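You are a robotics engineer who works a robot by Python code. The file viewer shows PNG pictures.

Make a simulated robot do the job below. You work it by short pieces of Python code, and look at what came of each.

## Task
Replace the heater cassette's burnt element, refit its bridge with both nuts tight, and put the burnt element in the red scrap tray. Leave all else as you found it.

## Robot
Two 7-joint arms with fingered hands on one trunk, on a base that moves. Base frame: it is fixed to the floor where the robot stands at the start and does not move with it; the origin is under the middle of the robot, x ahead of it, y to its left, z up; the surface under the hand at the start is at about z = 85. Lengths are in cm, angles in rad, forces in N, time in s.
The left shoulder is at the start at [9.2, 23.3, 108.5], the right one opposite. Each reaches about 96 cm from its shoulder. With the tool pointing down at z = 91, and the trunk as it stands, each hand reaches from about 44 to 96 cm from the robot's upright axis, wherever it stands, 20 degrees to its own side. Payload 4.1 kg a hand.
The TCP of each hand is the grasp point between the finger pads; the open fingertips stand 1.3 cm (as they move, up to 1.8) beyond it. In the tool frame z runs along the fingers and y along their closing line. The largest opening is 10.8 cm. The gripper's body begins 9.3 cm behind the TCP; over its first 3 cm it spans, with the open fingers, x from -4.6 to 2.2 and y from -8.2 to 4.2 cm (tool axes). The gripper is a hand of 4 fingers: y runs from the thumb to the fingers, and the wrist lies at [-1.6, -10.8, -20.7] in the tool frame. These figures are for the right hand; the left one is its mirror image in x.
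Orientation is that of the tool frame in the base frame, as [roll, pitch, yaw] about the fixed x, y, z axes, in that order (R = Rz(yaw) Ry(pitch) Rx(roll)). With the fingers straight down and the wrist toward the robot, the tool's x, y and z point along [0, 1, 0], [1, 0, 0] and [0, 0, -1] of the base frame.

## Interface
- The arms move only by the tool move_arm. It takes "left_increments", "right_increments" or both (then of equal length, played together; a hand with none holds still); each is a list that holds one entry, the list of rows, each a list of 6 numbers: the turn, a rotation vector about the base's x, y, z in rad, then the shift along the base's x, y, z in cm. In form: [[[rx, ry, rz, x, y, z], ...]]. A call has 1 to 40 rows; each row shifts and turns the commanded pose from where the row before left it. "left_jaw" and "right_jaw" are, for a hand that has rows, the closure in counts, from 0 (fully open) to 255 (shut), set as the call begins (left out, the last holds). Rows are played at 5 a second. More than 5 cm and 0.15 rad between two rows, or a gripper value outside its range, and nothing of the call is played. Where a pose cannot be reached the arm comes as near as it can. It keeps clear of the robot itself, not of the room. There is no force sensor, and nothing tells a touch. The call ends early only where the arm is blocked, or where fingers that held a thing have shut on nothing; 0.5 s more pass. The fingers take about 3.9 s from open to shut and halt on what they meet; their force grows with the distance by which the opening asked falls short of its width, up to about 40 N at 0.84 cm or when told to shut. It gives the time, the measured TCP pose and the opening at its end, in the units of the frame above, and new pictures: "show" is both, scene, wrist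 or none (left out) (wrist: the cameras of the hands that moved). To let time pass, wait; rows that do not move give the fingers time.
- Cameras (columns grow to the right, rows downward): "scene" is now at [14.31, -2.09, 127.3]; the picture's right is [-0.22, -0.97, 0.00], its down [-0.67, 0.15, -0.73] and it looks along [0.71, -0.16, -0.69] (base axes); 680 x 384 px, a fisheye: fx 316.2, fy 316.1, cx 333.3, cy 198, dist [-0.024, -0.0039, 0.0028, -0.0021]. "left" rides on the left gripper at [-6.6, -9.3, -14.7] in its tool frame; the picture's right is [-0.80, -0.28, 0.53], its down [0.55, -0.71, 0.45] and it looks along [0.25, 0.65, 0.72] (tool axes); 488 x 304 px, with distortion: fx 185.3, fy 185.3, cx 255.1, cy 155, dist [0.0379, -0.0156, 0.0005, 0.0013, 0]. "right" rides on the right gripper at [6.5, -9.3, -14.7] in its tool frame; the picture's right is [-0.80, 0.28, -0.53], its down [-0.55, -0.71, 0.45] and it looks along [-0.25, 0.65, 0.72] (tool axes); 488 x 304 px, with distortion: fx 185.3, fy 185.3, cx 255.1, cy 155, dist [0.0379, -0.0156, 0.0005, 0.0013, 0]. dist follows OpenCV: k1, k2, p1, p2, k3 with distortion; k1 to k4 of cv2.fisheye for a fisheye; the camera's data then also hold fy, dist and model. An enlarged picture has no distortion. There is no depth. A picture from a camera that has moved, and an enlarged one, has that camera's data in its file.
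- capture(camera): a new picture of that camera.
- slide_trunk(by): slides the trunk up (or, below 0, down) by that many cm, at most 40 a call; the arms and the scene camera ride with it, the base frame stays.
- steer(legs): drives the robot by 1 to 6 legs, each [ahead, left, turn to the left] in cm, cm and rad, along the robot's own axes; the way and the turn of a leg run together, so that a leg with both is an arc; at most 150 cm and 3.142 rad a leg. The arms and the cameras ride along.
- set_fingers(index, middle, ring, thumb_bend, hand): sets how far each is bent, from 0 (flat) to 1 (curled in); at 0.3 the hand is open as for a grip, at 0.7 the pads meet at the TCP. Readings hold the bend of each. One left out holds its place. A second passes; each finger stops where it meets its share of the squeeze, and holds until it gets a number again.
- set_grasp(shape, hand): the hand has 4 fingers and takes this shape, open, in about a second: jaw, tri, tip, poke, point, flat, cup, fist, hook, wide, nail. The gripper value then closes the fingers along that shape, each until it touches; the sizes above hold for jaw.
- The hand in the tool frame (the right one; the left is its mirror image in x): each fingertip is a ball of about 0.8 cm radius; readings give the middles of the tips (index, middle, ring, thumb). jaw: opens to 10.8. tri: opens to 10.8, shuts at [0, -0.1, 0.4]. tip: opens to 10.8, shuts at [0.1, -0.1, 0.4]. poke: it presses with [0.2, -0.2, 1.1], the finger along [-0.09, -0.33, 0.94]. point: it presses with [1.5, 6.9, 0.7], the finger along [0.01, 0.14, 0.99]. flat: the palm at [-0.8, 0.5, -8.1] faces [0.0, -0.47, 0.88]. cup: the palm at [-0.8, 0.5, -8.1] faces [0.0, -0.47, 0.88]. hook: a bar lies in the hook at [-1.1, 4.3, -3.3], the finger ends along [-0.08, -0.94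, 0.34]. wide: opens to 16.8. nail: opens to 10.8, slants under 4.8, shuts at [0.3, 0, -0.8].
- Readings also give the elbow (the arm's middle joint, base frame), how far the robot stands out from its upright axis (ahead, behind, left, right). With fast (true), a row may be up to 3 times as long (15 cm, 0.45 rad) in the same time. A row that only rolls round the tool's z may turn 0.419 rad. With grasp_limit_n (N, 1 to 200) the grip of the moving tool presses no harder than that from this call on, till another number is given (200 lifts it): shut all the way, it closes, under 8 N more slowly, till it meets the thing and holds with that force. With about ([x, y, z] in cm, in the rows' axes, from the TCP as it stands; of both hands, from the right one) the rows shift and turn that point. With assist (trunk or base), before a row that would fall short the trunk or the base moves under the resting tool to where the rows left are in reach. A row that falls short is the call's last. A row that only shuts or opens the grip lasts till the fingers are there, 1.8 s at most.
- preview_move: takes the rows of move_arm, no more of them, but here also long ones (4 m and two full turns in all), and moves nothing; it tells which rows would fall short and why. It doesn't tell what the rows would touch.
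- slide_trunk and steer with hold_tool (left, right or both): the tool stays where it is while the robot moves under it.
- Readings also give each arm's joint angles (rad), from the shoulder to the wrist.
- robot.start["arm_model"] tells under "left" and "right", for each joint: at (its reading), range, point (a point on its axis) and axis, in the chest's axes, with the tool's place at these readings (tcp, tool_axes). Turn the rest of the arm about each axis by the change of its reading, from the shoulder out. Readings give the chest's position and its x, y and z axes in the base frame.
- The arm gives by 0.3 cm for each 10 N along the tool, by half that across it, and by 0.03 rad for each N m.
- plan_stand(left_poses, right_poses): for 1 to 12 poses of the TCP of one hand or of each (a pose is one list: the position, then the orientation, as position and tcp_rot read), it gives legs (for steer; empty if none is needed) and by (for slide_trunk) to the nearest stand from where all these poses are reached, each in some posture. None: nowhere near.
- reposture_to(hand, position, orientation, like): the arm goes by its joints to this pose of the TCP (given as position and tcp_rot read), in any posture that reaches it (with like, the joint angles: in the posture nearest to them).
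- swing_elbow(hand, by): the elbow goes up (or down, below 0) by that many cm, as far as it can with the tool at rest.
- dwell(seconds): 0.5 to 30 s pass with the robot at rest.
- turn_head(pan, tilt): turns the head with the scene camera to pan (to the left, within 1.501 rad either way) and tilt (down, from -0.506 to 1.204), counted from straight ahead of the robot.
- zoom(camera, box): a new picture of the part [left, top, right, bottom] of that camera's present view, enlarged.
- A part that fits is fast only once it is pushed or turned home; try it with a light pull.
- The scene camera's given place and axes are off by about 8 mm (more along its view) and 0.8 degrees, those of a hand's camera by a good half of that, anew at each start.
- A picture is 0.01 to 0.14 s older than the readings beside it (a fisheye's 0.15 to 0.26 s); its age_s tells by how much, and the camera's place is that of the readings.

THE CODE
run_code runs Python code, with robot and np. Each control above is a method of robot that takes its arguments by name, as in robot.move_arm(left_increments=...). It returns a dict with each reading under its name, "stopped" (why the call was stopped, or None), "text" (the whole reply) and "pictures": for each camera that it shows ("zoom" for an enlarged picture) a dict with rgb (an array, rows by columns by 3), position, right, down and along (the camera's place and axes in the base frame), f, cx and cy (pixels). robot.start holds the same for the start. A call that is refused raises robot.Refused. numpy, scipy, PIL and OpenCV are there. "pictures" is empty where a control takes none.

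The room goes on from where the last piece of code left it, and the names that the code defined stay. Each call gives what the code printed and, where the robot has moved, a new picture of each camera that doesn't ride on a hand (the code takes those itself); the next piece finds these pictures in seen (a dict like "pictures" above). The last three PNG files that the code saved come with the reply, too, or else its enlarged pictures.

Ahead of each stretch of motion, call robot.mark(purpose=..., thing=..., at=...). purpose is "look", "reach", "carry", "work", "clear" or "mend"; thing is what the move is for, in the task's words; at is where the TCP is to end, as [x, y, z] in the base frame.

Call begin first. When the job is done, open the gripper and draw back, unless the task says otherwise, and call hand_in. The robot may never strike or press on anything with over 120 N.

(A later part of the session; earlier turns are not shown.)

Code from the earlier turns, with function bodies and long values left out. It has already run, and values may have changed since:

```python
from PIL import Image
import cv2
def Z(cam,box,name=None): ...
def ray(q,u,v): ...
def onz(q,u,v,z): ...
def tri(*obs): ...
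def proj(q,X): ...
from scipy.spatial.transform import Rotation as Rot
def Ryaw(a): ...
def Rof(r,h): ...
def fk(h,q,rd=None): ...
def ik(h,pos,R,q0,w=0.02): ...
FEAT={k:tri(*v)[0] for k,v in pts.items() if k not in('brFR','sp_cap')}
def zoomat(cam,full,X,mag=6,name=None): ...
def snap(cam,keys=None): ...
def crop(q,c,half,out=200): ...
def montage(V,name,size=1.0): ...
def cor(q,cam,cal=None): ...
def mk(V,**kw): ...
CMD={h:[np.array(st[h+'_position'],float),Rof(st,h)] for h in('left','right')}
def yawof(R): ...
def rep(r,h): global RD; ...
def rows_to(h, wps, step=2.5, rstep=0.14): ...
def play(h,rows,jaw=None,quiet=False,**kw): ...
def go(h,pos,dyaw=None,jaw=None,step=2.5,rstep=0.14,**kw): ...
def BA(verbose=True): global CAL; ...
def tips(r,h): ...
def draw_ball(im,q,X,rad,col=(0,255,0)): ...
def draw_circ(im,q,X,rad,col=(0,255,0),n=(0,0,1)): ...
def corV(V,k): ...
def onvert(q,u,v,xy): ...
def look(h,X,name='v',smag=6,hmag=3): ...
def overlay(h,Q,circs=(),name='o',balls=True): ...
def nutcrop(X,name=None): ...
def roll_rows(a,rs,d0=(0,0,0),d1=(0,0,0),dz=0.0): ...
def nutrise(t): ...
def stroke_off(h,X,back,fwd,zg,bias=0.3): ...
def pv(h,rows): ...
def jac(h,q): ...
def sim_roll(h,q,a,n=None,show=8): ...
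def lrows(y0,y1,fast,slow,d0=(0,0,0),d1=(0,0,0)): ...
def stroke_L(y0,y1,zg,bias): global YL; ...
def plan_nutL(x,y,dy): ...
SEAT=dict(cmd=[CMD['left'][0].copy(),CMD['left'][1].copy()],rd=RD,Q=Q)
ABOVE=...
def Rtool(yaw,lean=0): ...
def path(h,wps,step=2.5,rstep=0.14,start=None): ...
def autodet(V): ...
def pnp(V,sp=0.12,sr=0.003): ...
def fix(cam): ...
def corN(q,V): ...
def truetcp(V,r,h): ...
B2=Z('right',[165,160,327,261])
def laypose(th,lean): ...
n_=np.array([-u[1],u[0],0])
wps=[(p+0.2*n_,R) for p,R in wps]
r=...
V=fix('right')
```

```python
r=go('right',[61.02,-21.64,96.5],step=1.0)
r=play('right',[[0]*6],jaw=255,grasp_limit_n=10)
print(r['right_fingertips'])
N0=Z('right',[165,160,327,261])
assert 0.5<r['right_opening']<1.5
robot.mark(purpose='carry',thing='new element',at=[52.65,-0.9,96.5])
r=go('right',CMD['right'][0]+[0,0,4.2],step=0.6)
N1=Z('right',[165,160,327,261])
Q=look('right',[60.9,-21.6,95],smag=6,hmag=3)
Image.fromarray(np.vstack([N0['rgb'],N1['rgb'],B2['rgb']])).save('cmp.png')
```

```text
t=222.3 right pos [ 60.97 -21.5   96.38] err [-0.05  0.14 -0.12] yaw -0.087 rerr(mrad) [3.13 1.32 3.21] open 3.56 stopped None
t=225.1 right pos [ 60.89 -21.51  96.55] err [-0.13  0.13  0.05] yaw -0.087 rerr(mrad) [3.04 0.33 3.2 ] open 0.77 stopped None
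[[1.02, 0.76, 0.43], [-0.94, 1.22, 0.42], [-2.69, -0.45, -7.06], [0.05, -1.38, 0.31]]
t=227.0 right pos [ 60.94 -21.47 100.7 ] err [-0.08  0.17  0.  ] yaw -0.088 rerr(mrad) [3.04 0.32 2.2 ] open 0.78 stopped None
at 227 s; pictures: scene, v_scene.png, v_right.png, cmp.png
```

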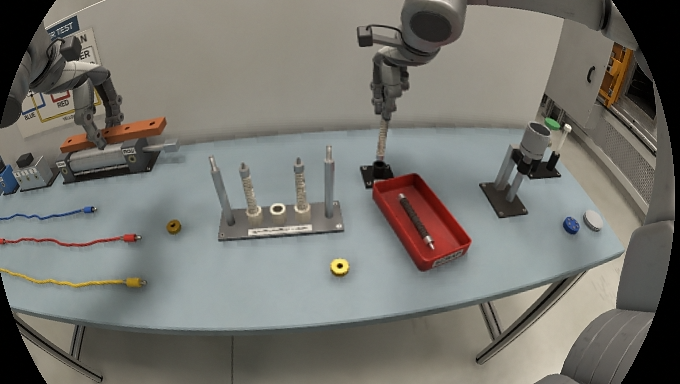

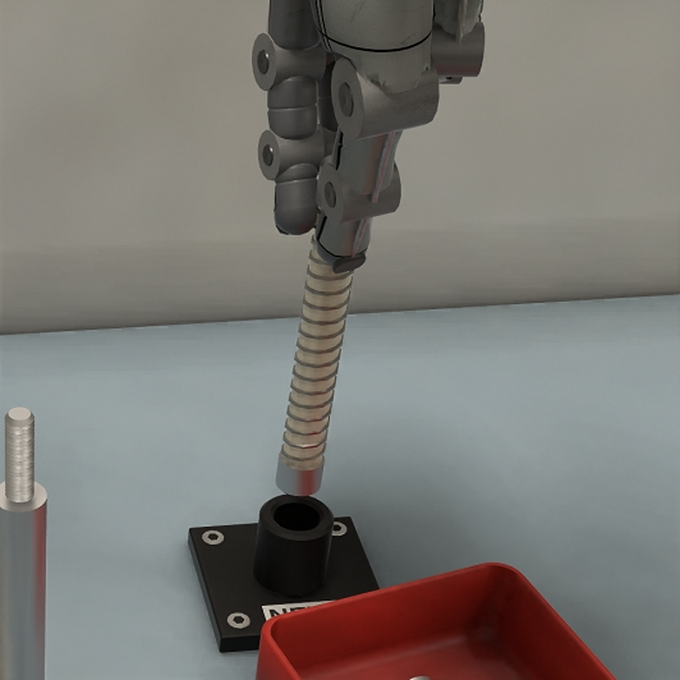

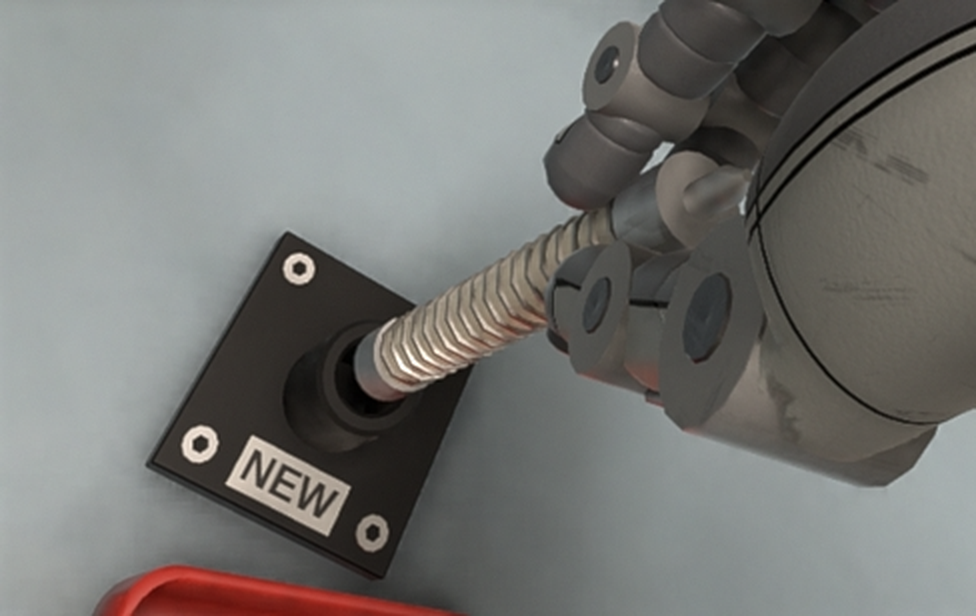

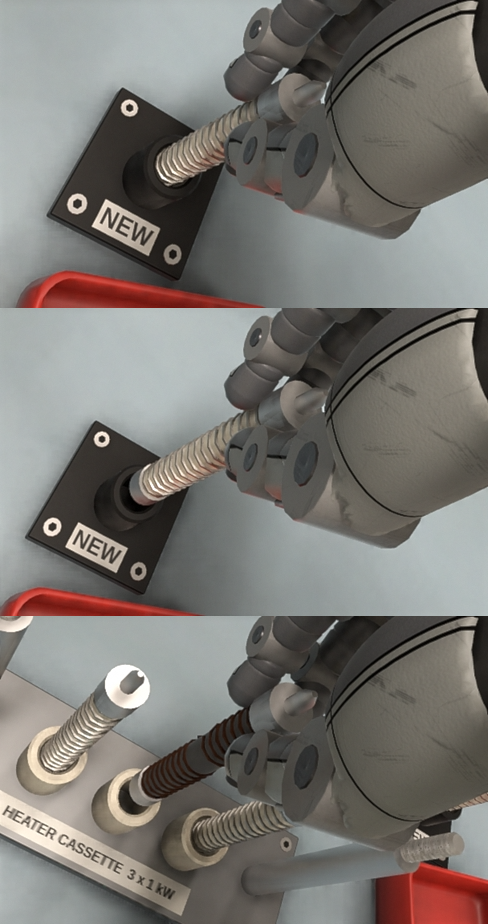

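```python
r=play('right',path('right',[([60.7,-19,102.3],None),([59.5,-5,102.5],None),([57.5,-1.35,102.2],None),([53.5,-0.9,101.2],None),([52.72,-0.85,100.6],None),([52.72,-0.85,99.75],None)],step=2.0))
V=fix('right');VS=fix('scene');print(truetcp(V,r,'right')[0]);montage(V,'m')
def rawzoom(cam,V,X,mag,name,s=2):
    q=corN(zoomat(cam,cor(V['full'],cam),np.array(X,float),mag),V)
    q2=dict(q);q2['f']=q['f']*s;q2['cx']=(q['cx']+.5)*s-.5;q2['cy']=(q['cy']+.5)*s-.5
    q2['rgb']=cv2.resize(q['rgb'],None,fx=s,fy=s,interpolation=cv2.INTER_CUBIC)
    if name: Image.fromarray(q2['rgb']).save(name+'.png')
    return q2
SOCK=(FEAT['studL']+FEAT['studR'])/2;SOCK[2]=88.4;print(SOCK)
qa=rawzoom('scene',VS,SOCK+[0,0,3],8,None,1.4);qb=rawzoom('right',V,SOCK+[0,0,5],4.5,None)
def showc(q,circs,name):
    im=q['rgb'].copy()
    for c in circs: draw_circ(im,q,*c)
    Image.fromarray(im).save(name+'.png')
cs=[(SOCK,1.3,(255,0,0)),(SOCK+[0,0,0.7],0.8),(SOCK+[0,0,1.9],0.8),(SOCK+[0,0,12.65],0.8)]
showc(qa,cs,'a');showc(qb,cs,'b')
```

```text
t=231.1 right pos [52.8  -0.73 99.76] err [0.08 0.12 0.01] yaw -0.087 rerr(mrad) [2.04 0.41 3.2 ] open 0.78 stopped None
right ['scrFR', 'scrBR', 'scrFL'] cost 0.6 dpos [-0.07 -0.02 -0.04] drot [-0.61  1.08  1.53]
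scene ['scrFR', 'scrBR', 'sp_scrBL', 'sp_scrFL', 'scrFL'] cost 0.2 dpos [ 0.01 -0.01 -0.02] drot [-0.58  0.16  0.63]
[52.73 -0.75 99.71]
[52.77 -0.85 88.4 ]
at 231 s; pictures: scene, m.png, a.png, b.png
```

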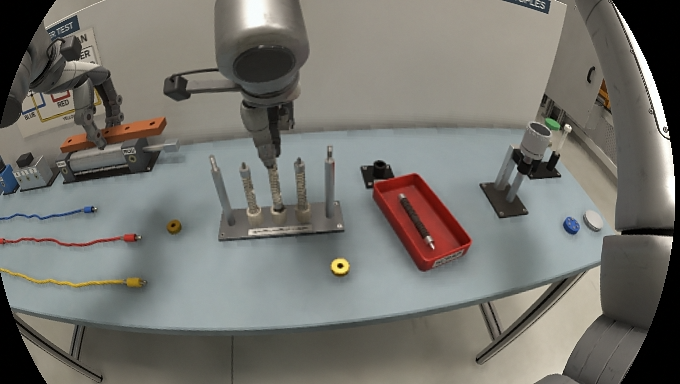

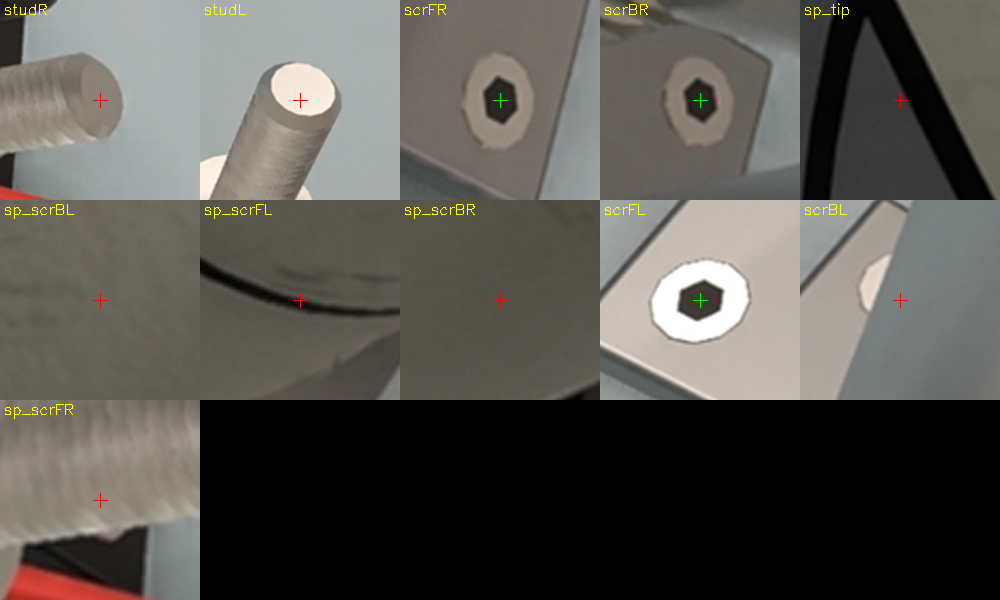

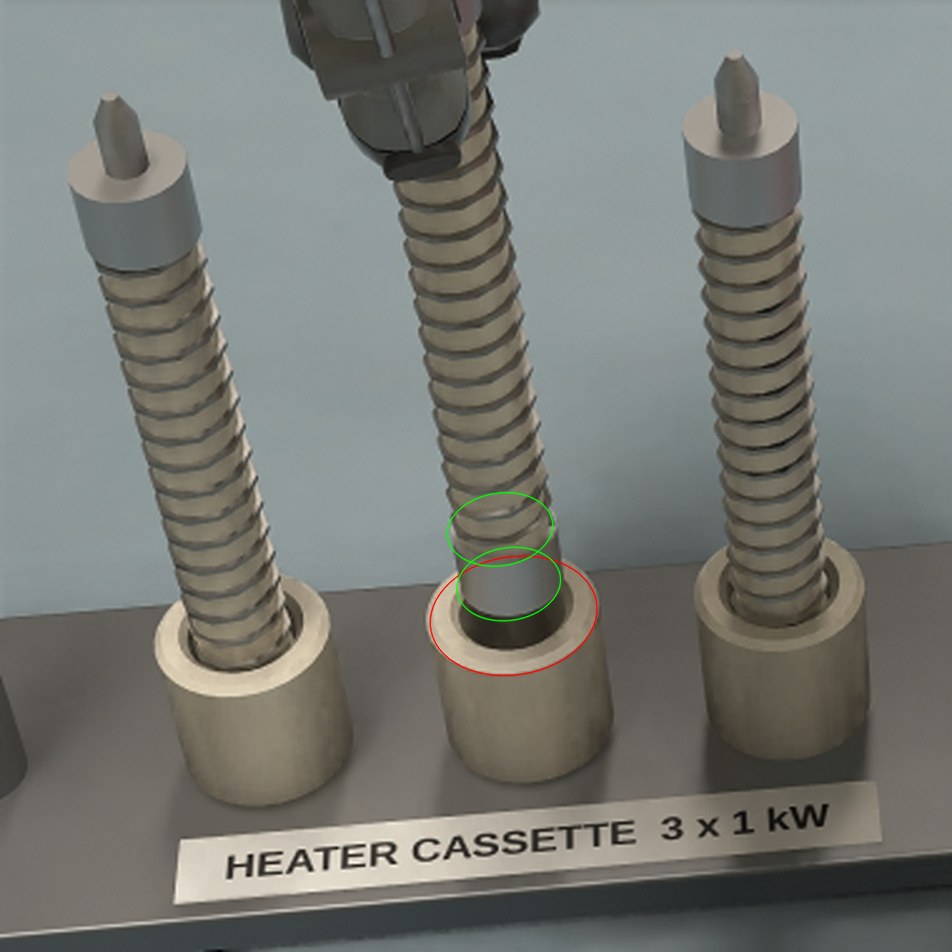

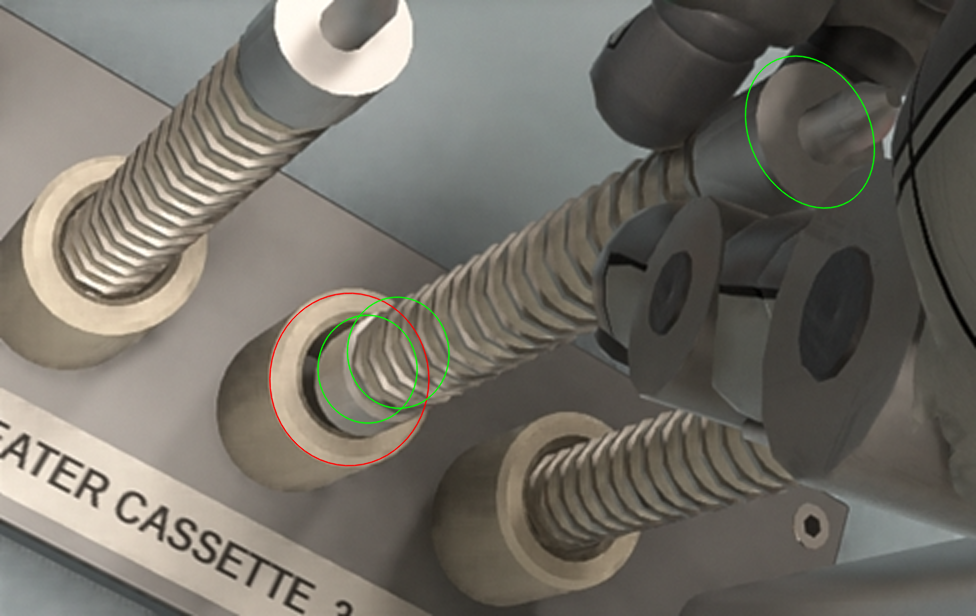

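```python
Xs,e=tri((qa,512.5,615.5),(qb,349.5,376));print(Xs,e)
Xb,e=tri((qa,511,579),(qb,365,380));print(Xb,e,Xb-Xs)
print('top',onz(qb,820,134,Xb[2]+11.95))
cs=[(Xs,1.32,(255,0,0)),(Xs,0.87,(255,0,0)),(Xb,0.8),(Xb+[0,0,1.2],0.8)]
for q,n,c in((qa,'a',(512,590)),(qb,'b',(360,375))):
    s=3.0;q2=dict(q);q2['rgb'],_=crop(q,c,130,780);q2['f']=q['f']*s;q2['cx']=(q['cx']-c[0])*s+390;q2['cy']=(q['cy']-c[1])*s+390
    showc(q2,cs,n)
```

```text
[52.79 -0.83 88.36] [0.0, 0.0]
[52.53 -0.85 89.38] [0.06, 0.06] [-0.26 -0.02  1.02]
top [ 52.61  -0.81 101.33]
at 231 s; pictures: a.png, b.png
```

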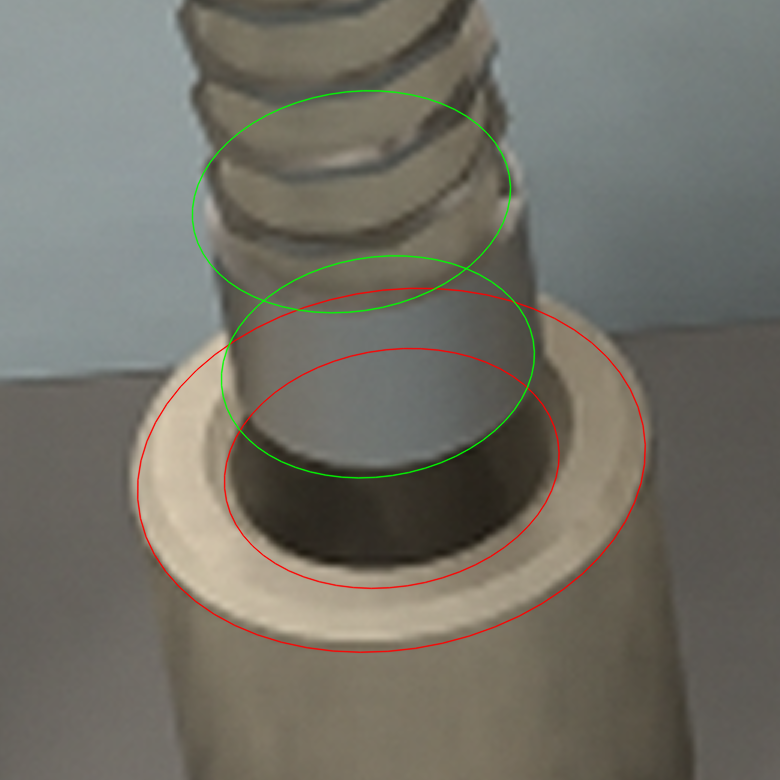

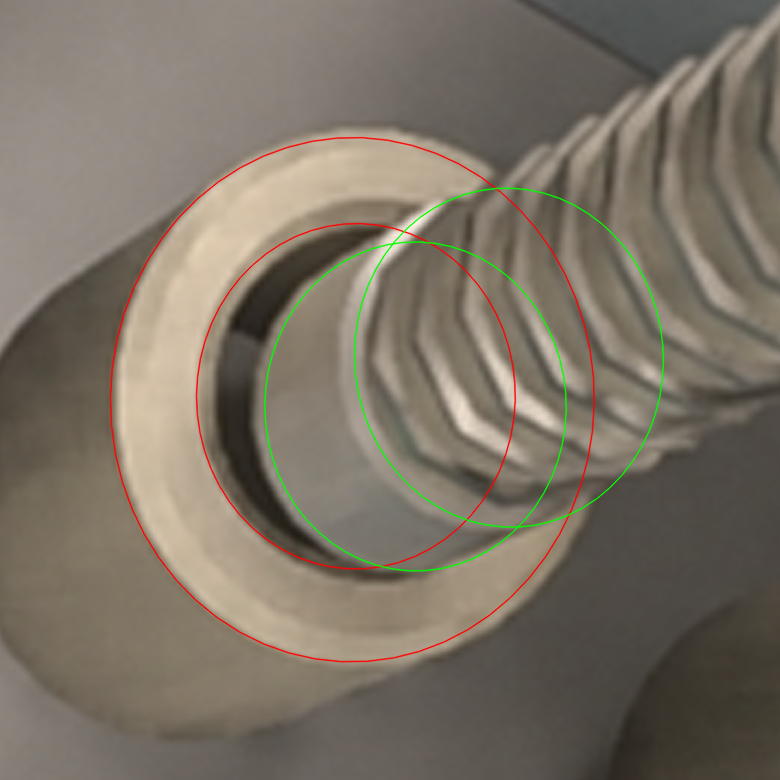

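```python
r=go('right',CMD['right'][0]+[0.22,0.0,-0.75],step=0.4)
V=fix('right');VS=fix('scene');print(truetcp(V,r,'right')[0])
def sockview(z):
    global qa,qb
    qa=rawzoom('scene',VS,Xs+[0,0,0.5],12,None,1.0);qb=rawzoom('right',V,Xs+[0,0,0.5],6,None,1.0)
    ims=[]
    for q in(qa,qb):
        c=proj(q,Xs+[0,0,0.5]);half=2.0*q['f']/((Xs-q['position'])@q['along']);q2=dict(q);q2['rgb'],s=crop(q,c,half,600);q2['f']=q['f']*s;q2['cx']=(q['cx']-c[0])*s+300;q2['cy']=(q['cy']-c[1])*s+300
        im=q2['rgb'].copy()
        for cc in [(Xs,1.35,(255,0,0)),([Xs[0],Xs[1],z],0.8),([Xs[0],Xs[1],z+1.2],0.8)]: draw_circ(im,q2,*cc)
        ims.append(im)
    Image.fromarray(np.hstack(ims)).save('s.png')
sockview(88.6)
```

```text
t=232.0 right pos [53.05 -0.68 99.17] err [0.11 0.17 0.17] yaw -0.088 rerr(mrad) [2.13 1.41 2.21] open 0.78 stopped None
right ['scrFR', 'scrBR', 'scrFL'] cost 0.4 dpos [-0.05 -0.02 -0.03] drot [-0.53  0.87  1.34]
scene ['scrFR', 'scrBR', 'sp_scrBL', 'sp_scrFL', 'scrFL'] cost 0.2 dpos [ 0.02 -0.01 -0.03] drot [-0.52  0.11  0.77]
[52.99 -0.69 99.13]
at 232 s; pictures: scene, s.png
```

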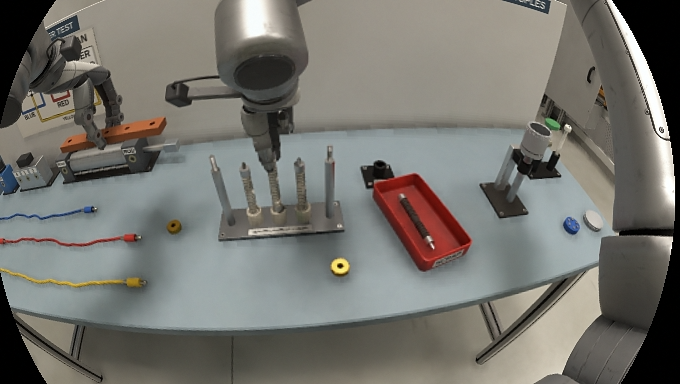

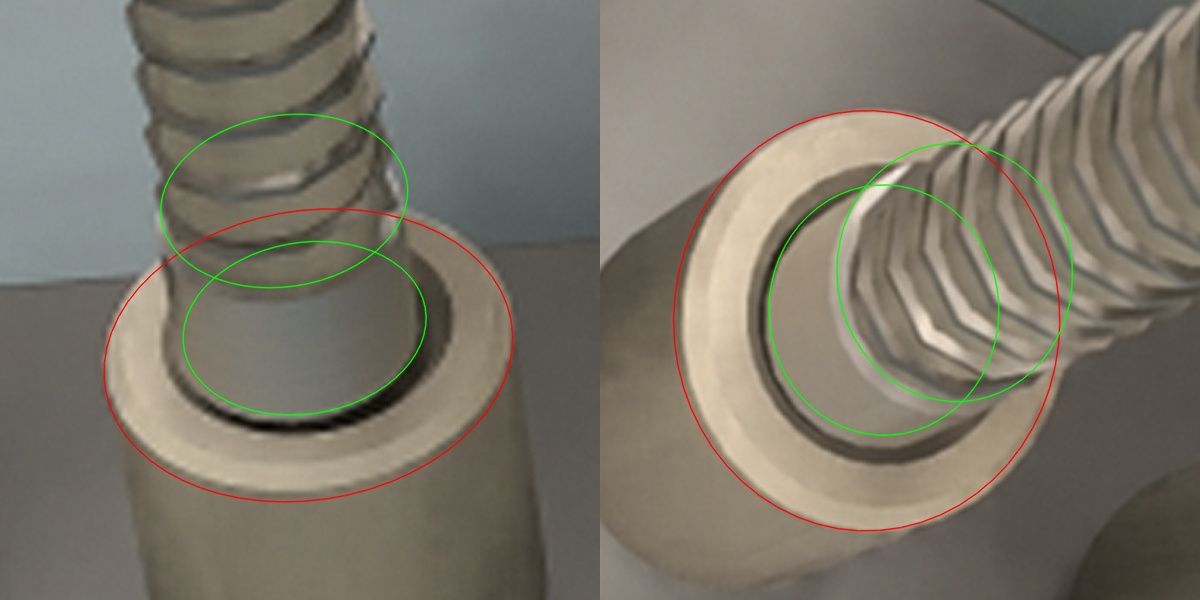

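```python
robot.mark(purpose='work',thing='new element',at=[52.95,-0.85,96.4])
r=play('right',path('right',[(CMD['right'][0]+[0.02,-0.05,-0.3],None),([52.96,-0.9,97.4],None)],step=0.35))
assert r['right_position'][2]<97.7
I1=Z('right',[165,160,327,261])
r=go('right',[52.96,-0.9,96.25],step=0.3)
print(r['right_fingertips'])
I2=Z('right',[165,160,327,261])
Q=look('right',[52.8,-0.8,95],smag=6,hmag=3)
Image.fromarray(np.vstack([N1['rgb'],I1['rgb'],I2['rgb']])).save('cmp.png')
```

```text
t=234.3 right pos [52.72 -0.86 97.42] err [-0.24  0.04  0.02] yaw -0.087 rerr(mrad) [3.04 0.33 3.2 ] open 0.77 stopped None
t=235.6 right pos [52.93 -0.73 96.33] err [-0.03  0.17  0.08] yaw -0.088 rerr(mrad) [3.04 0.32 2.2 ] open 0.83 stopped None
[[0.85, 0.68, 0.44], [-1.03, 1.11, 0.22], [-2.69, -0.41, -7.07], [0.05, -1.38, 0.31]]
at 236 s; pictures: scene, v_scene.png, v_right.png, cmp.png
```

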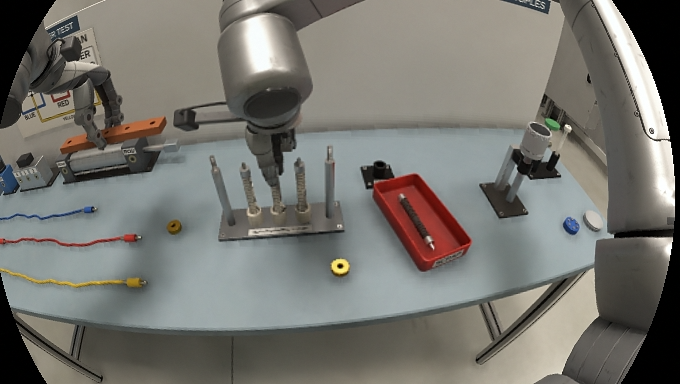

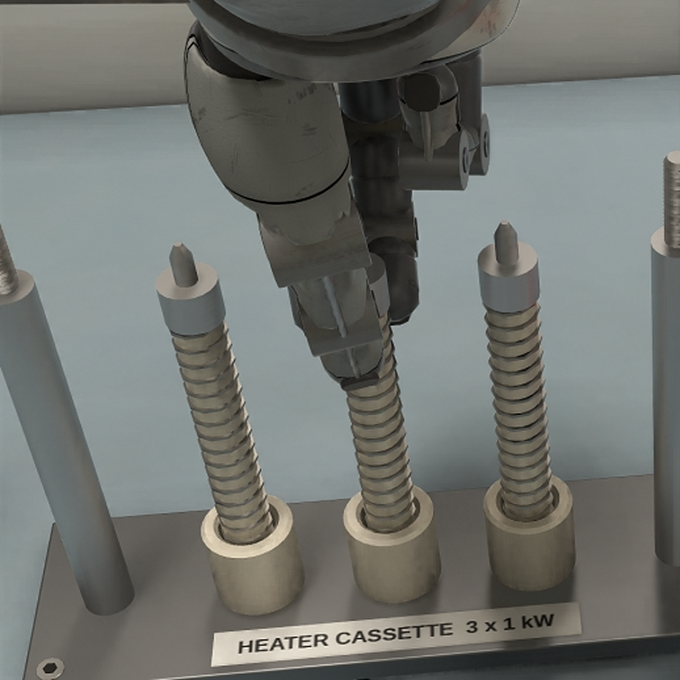

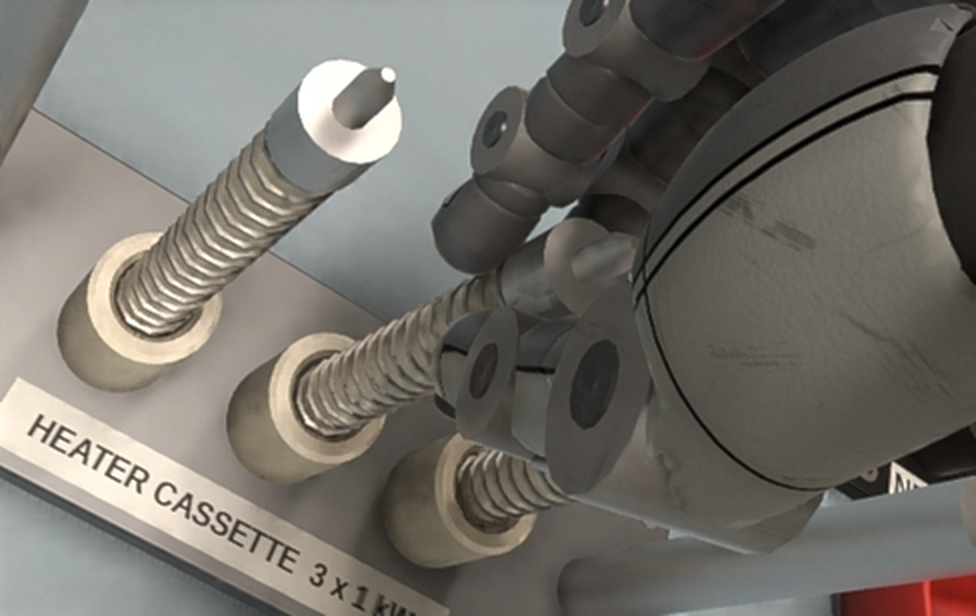

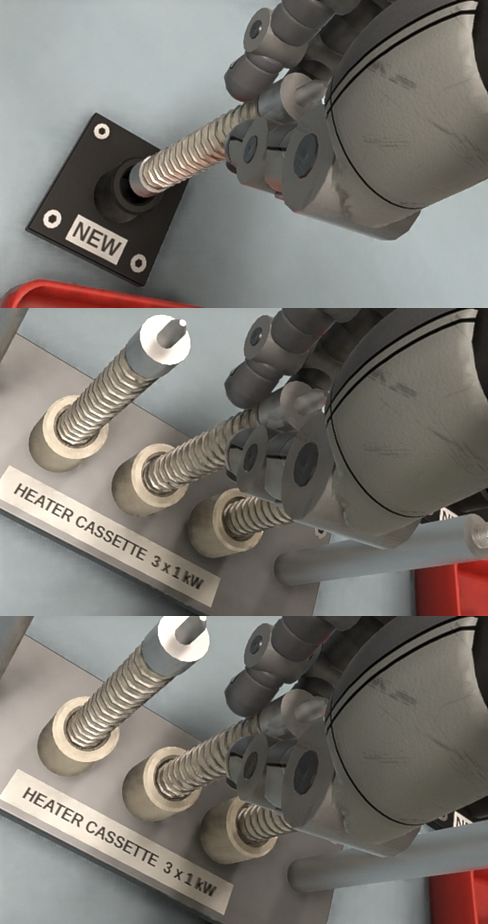

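```python
robot.mark(purpose='clear',thing='new element',at=[45,-21,105])
r=play('right',[[0]*6],jaw=170)
r=go('right',[52.96,-0.9,103],step=1.5)
V=fix('right');VS=fix('scene')
qa=rawzoom('scene',VS,Xs+[0,0,9],8,'a',1.4);qb=rawzoom('right',V,Xs+[0,0,10],3.5,'b')
```

```text
t=237.3 right pos [52.91 -0.88 96.25] err [-0.05  0.02 -0.  ] yaw -0.087 rerr(mrad) [2.04 0.41 3.2 ] open 3.73 stopped None
t=238.8 right pos [ 52.96  -0.77 103.12] err [-0.    0.13  0.12] yaw -0.088 rerr(mrad) [3.04 0.32 2.2 ] open 3.73 stopped None
right ['scrFR', 'scrFL'] cost 0.6 dpos [-0.07 -0.06 -0.05] drot [-0.97  1.54 -0.12]
scene ['scrFR', 'scrBR', 'sp_scrBL', 'sp_scrFL', 'scrFL'] cost 0.2 dpos [ 0.01 -0.01 -0.02] drot [-0.55  0.11  0.63]
at 239 s; pictures: scene, a.png, b.png
```

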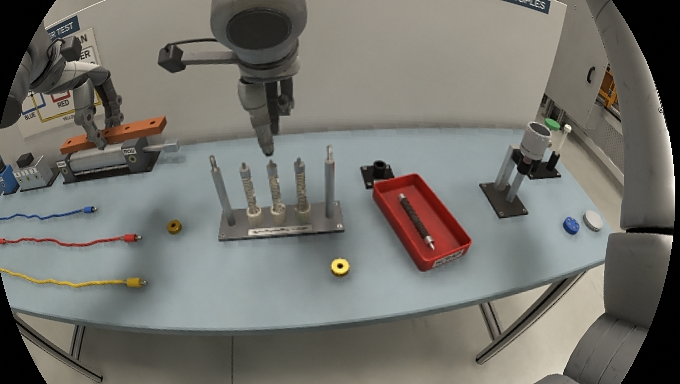

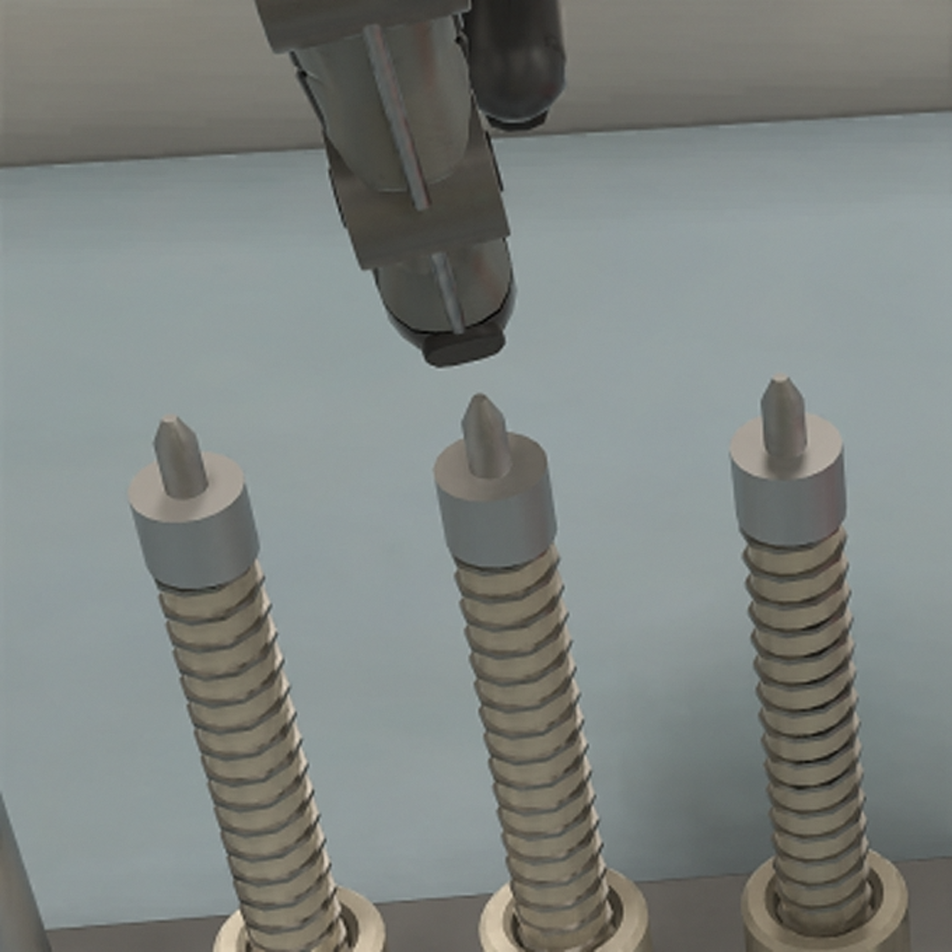

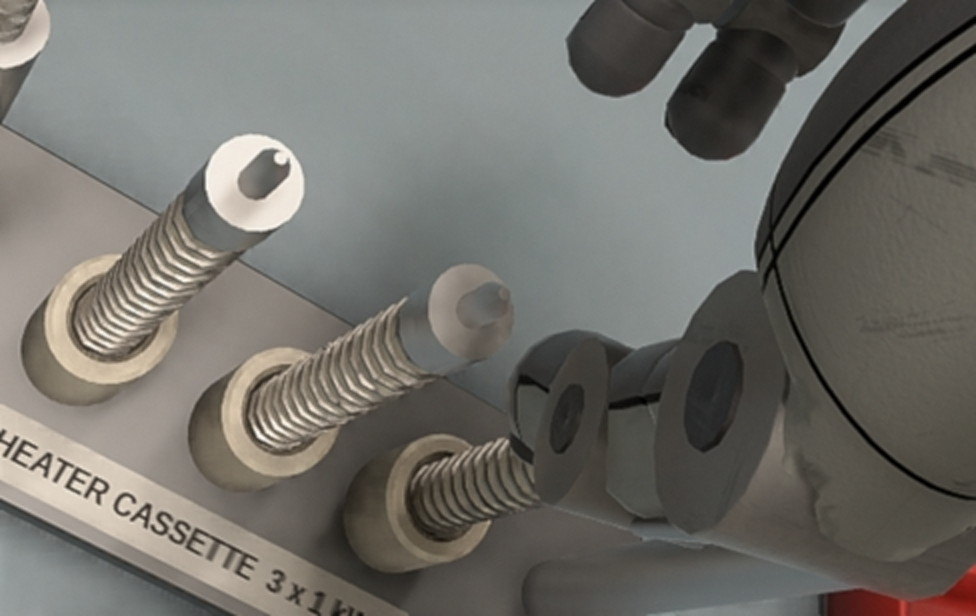

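```python
print(tri((qa,168,418),(qb,282,158)),tri((qa,480,396),(qb,503,294)))
def play2(lr,rr,**kw):
    n=max(len(lr),len(rr));z=[0.]*6
    lr=[z]*(n-len(lr))+[list(map(float,w)) for w in lr];rr=[list(map(float,w)) for w in rr]+[z]*(n-len(rr))
    r=robot.move_arm(left_increments=[lr],right_increments=[rr],**kw)
    for h,rows in(('left',lr),('right',rr)):
        for w in rows:
            CMD[h][0]=CMD[h][0]+np.array(w[3:]);CMD[h][1]=Rot.from_rotvec(w[:3]).as_matrix()@CMD[h][1]
        rep(r,h)
    if r['stopped']: print(r['text'])
    return r
robot.mark(purpose='carry',thing='bridge',at=[52.9,-0.85,98.8])
rr=path('right',[([51.5,-3,104.8],Rtool(0.0)),([45,-22,105],Rtool(0.6))])
lr=[[0]*6]*3+path('left',[(ABOVE['cmd']+[0.1,1.5,1.8],None),(ABOVE['cmd']+[0,0,0.9],None),(ABOVE['cmd'],None)],step=2.2)
r=play2(lr,rr)
zz=Z('left',[250,110,412,211])
Image.fromarray(np.vstack([ABOVE['z']['rgb'],zz['rgb']])).resize((732,924),Image.LANCZOS).save('cmp.png')
Q=look('left',[52.8,-0.8,98.5],name='w',smag=4,hmag=2)
```

```text
(array([53.15,  3.34, 98.97]), [0.02, 0.02]) (array([52.75, -0.84, 98.98]), [0.02, 0.02])
t=243.2 left pos [ 52.88  -0.71 102.11] err [-0.17  0.27 -0.11] yaw -0.089 rerr(mrad) [ 1.9  -1.17  1.  ] open 2.35 stopped None
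t=243.2 right pos [ 45.06 -21.93 105.03] err [0.06 0.07 0.03] yaw 0.598 rerr(mrad) [ 5.89 -1.54 -1.81] open 3.73 stopped None
at 243 s; pictures: scene, cmp.png, w_scene.png, w_left.png
```

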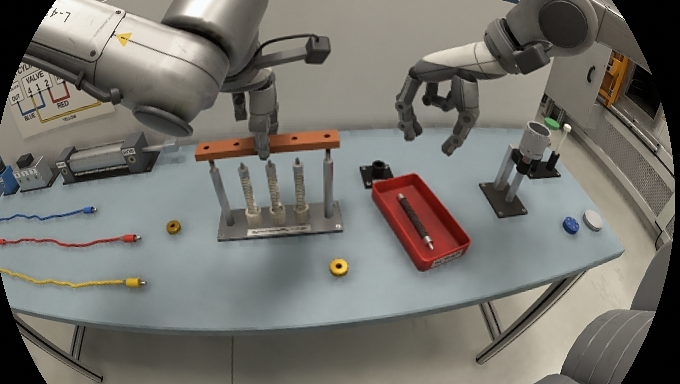

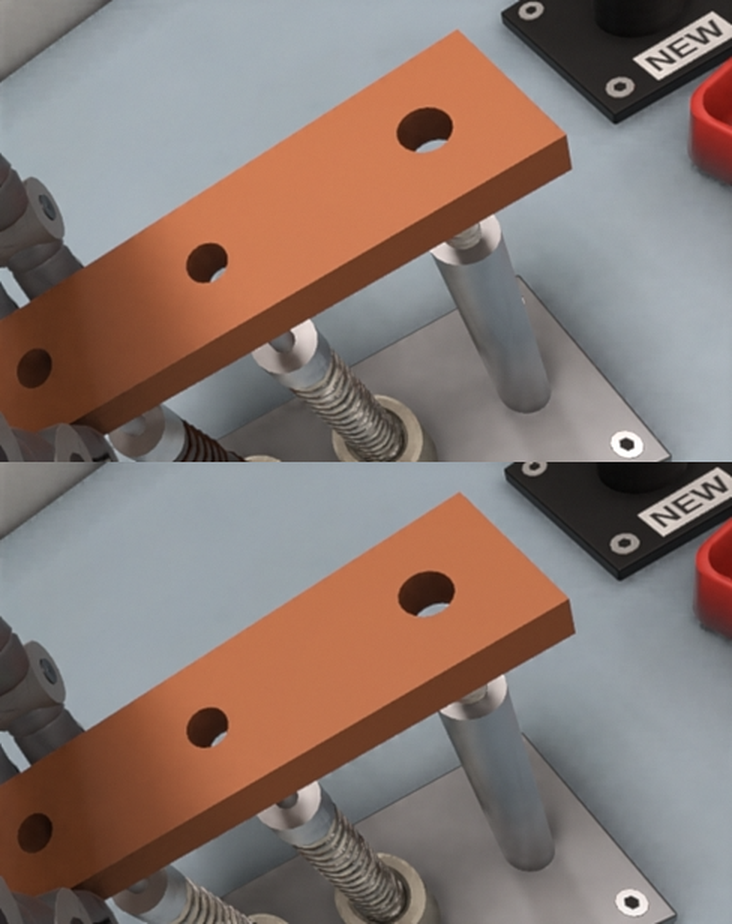

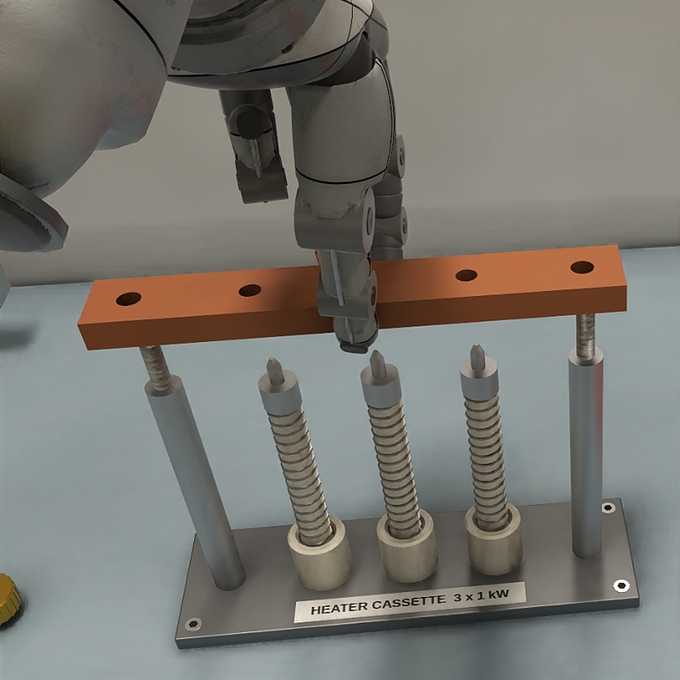

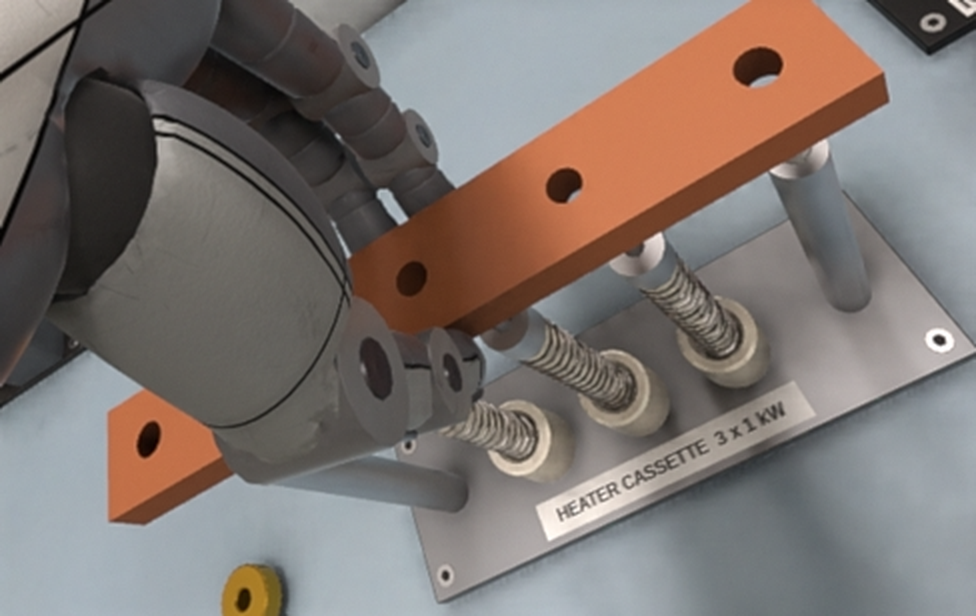

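```python
def holefit(dz,name='h'):
    VV={c:fix(c) for c in('scene','left','right')};rowsim=[];out={}
    for k in('studL','studR'):
        X=FEAT[k].copy();X[2]=99.14+dz;obs=[];ims=[]
        for cam,V in VV.items():
            q=rawzoom(cam,V,X,6,None,1.0);c=proj(q,X);half=1.2*q['f']/((X-q['position'])@q['along'])
            t,s=crop(q,c,half,300);t=t.copy();g=cv2.GaussianBlur(t.astype(float),(0,0),1.2)
            ref=np.median(np.r_[g[150-95:150+95,55],g[150-95:150+95,245],g[60,60:240],g[240,60:240]],axis=0)
            m=(np.linalg.norm(g-ref,axis=2)>0.25*np.linalg.norm(ref)).astype(np.uint8);m=cv2.morphologyEx(m,cv2.MORPH_CLOSE,np.ones((7,7),np.uint8))
            cs,_=cv2.findContours(m,cv2.RETR_EXTERNAL,cv2.CHAIN_APPROX_NONE)
            cs=[x for x in cs if 3000<cv2.contourArea(x)<20000 and cv2.pointPolygonTest(x,(150,150),False)>0]
            if cs:
                el=cv2.fitEllipse(cs[0]);cv2.ellipse(t,el,(0,255,0),1);obs.append((q,*(c+(np.array(el[0])-150)/s)))
            cv2.drawMarker(t,(150,150),(255,0,0),0,12);ims.append(t)
        rowsim.append(np.hstack(ims))
        if len(obs)>1:
            P,e=tri(*obs);out[k]=P;print(k,P,e,'off',(P-FEAT[k])[:2])
    Image.fromarray(np.vstack(rowsim)).save(name+'.png');return out
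HF=holefit(3.35)
```

```text
scene ['scrFR', 'scrBR', 'sp_scrBL', 'sp_scrFL', 'scrFL'] cost 0.2 dpos [ 0.02 -0.01 -0.03] drot [-0.6   0.18  0.55]
left ['scrFR', 'sp_scrBL', 'sp_scrFL', 'scrFL', 'scrBL', 'sp_scrFR'] cost 0.9 dpos [ 0.06 -0.07 -0.05] drot [-1.22 -0.31 -1.82]
right ['scrFR', 'scrBR', 'sp_scrFL', 'sp_scrBR', 'scrFL', 'scrBL'] cost 0.8 dpos [ 0.09  0.02 -0.03] drot [-0.97 -1.16  1.  ]
studL [ 53.49   8.05 102.27] [0.01, 0.01] off [-0.07  0.19]
studR [ 51.76  -9.38 102.51] [0.02, 0.02, 0.01] off [-0.22  0.18]
at 243 s; pictures: h.png
```

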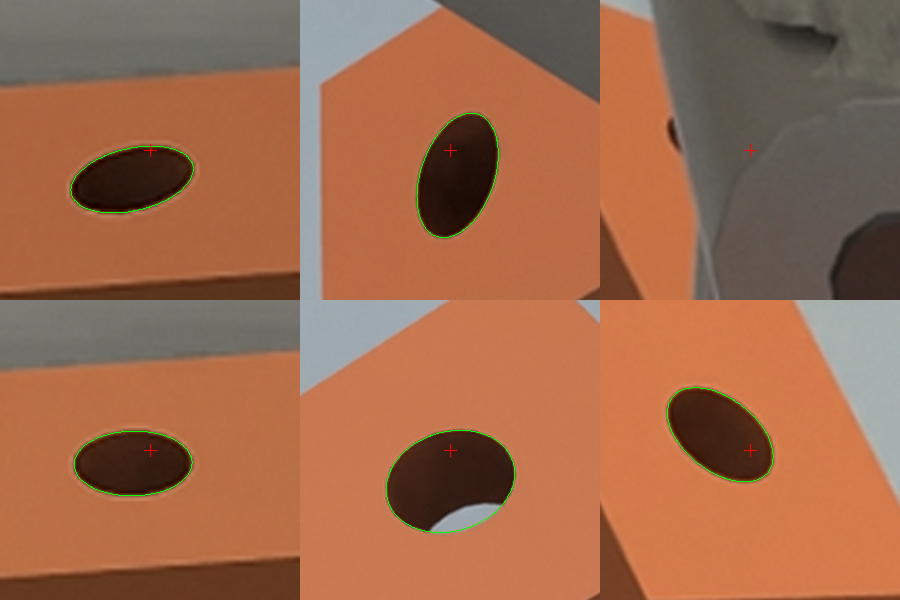

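```python
r=play('left',[[0.010,0,0.006,0.15,-0.19,-0.3]])
HF=holefit(3.0)
```

```text
t=243.9 left pos [ 53.08  -0.95 101.79] err [-0.12  0.22 -0.13] yaw -0.091 rerr(mrad) [-0.04 -0.87 -7.  ] open 2.35 stopped None
scene ['scrFR', 'scrBR', 'sp_scrBL', 'sp_scrFL', 'scrFL'] cost 0.1 dpos [ 0.01  0.   -0.02] drot [-0.5   0.06  0.81]
left ['scrFR', 'sp_scrBL', 'sp_scrFL', 'scrFL', 'scrBL', 'sp_scrFR'] cost 0.7 dpos [ 0.02  0.02 -0.08] drot [ 0.3   0.29 -2.24]
right ['scrFR', 'scrBR', 'sp_scrFL', 'sp_scrBR', 'scrFL', 'scrBL'] cost 0.9 dpos [ 0.09  0.01 -0.03] drot [-0.82 -0.96  0.91]
studL [ 53.66   7.87 102.06] [0.04, 0.04] off [0.11 0.01]
studR [ 51.9   -9.63 102.14] [0.07, 0.05, 0.02] off [-0.09 -0.07]
at 244 s; pictures: scene, h.png
```

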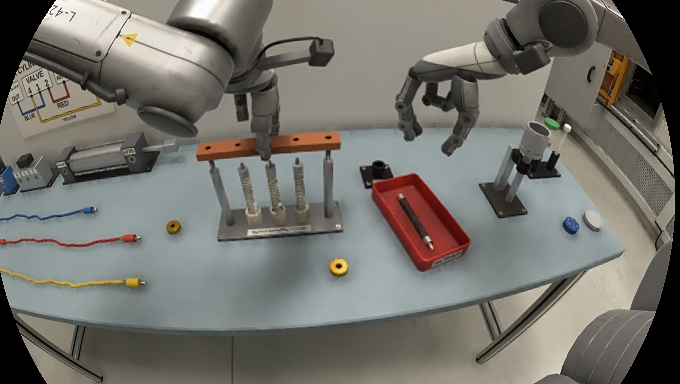

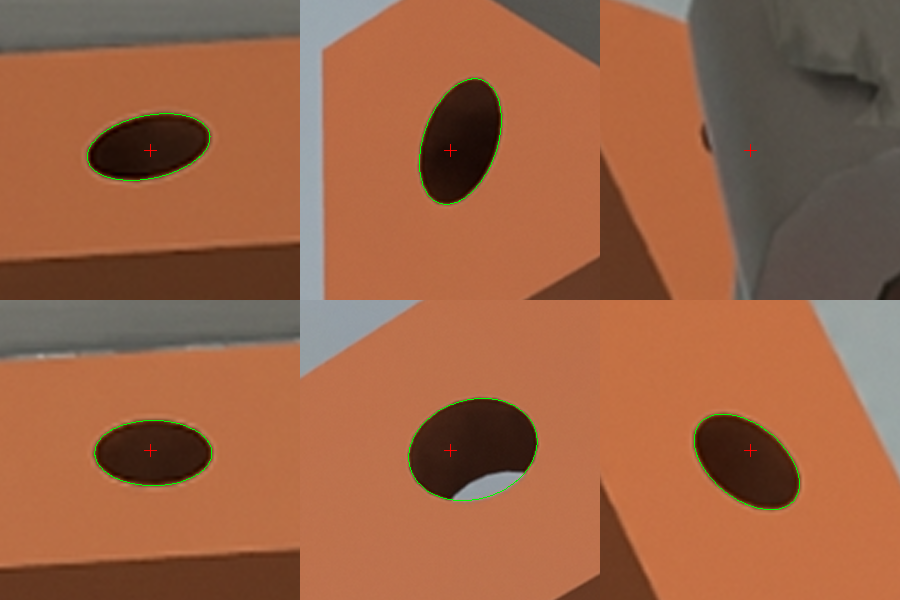

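```python
r=play('left',[[0,0,0.007,0,0.02,-0.1]]+[[0,0,0,0,0,-0.2]]*4)
zz2=Z('left',[250,110,412,211])
Image.fromarray(np.vstack([zz['rgb'],zz2['rgb']])).resize((732,924),Image.LANCZOS).save('cmp.png')
HF=holefit(2.05)
```

```text
t=245.4 left pos [ 53.05  -0.98 100.95] err [-0.15  0.17 -0.07] yaw -0.080 rerr(mrad) [ 2.04 -0.03 -2.99] open 2.35 stopped None
scene ['scrFR', 'scrBR', 'sp_scrBL', 'sp_scrFL', 'scrFL'] cost 0.1 dpos [ 0.01 -0.   -0.03] drot [-0.53  0.14  0.67]
left ['scrFR', 'sp_scrBL', 'sp_scrFL', 'scrFL', 'sp_scrFR'] cost 1.1 dpos [ 0.07 -0.07 -0.02] drot [-1.2  -0.92 -2.34]
right ['scrFR', 'scrBR', 'sp_scrFL', 'sp_scrBR', 'scrFL', 'scrBL'] cost 0.9 dpos [ 0.08  0.02 -0.03] drot [-0.83 -0.89  0.76]
studL [ 53.6    7.8  101.24] [0.02, 0.02] off [ 0.04 -0.06]
studR [ 52.    -9.66 101.29] [0.04, 0.01, 0.03] off [ 0.01 -0.1 ]
at 245 s; pictures: scene, cmp.png, h.png
```

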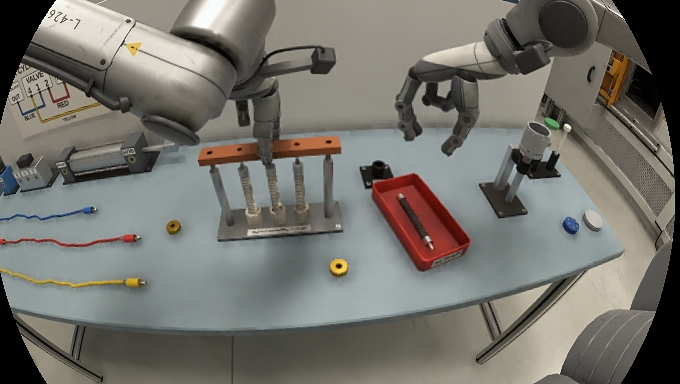

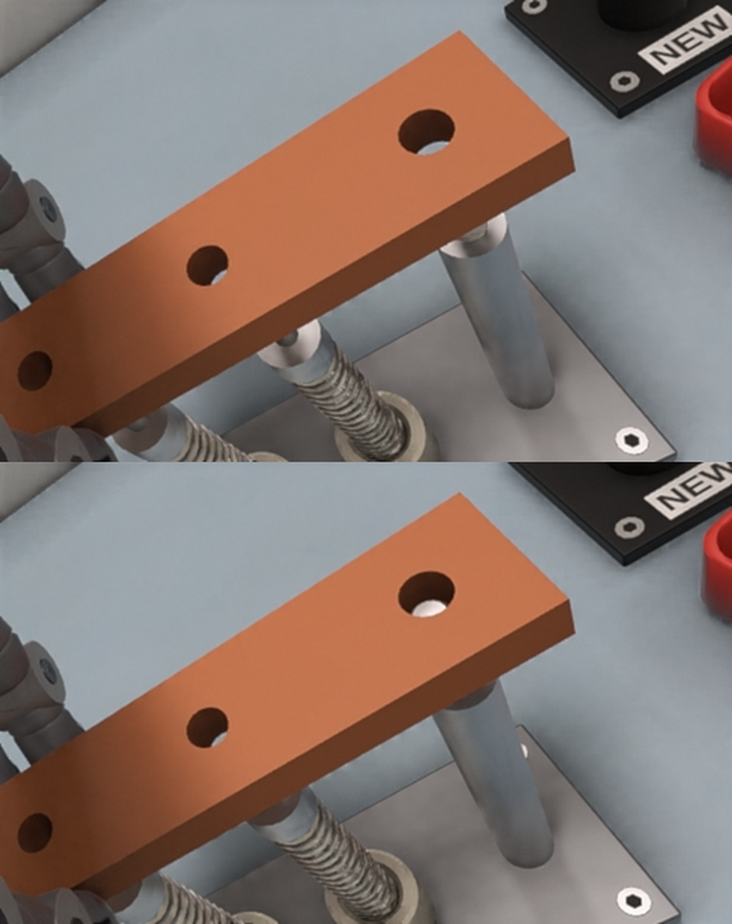

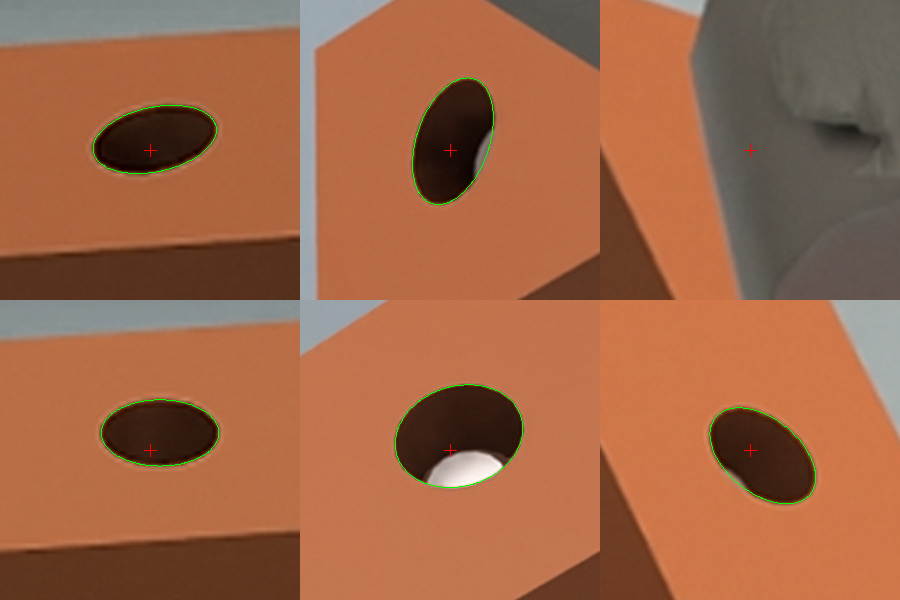

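```python
r=play('left',[[0,0,0,-0.02,0.07,-0.2]]+[[0,0,0,0,0,-0.25]]*5)
assert abs(r['left_position'][2]-CMD['left'][0][2])<0.25
r=go('left',[*CMD['left'][0][:2],98.7],step=0.25)
zz3=Z('left',[250,110,412,211])
Image.fromarray(np.vstack([SEAT['z']['rgb'],zz3['rgb']])).resize((732,924),Image.LANCZOS).save('cmp.png')
Q=look('left',[52.8,-0.8,98.5],name='w',smag=4,hmag=2)
```

```text
t=247.1 left pos [53.26 -0.88 99.61] err [0.08 0.2  0.04] yaw -0.080 rerr(mrad) [ 2.04 -0.03 -2.99] open 2.35 stopped None
t=248.4 left pos [53.02 -0.85 98.96] err [-0.16  0.23  0.26] yaw -0.080 rerr(mrad) [ 1.89 -2.02 -3.02] open 2.36 stopped None
at 248 s; pictures: scene, cmp.png, w_scene.png, w_left.png
```

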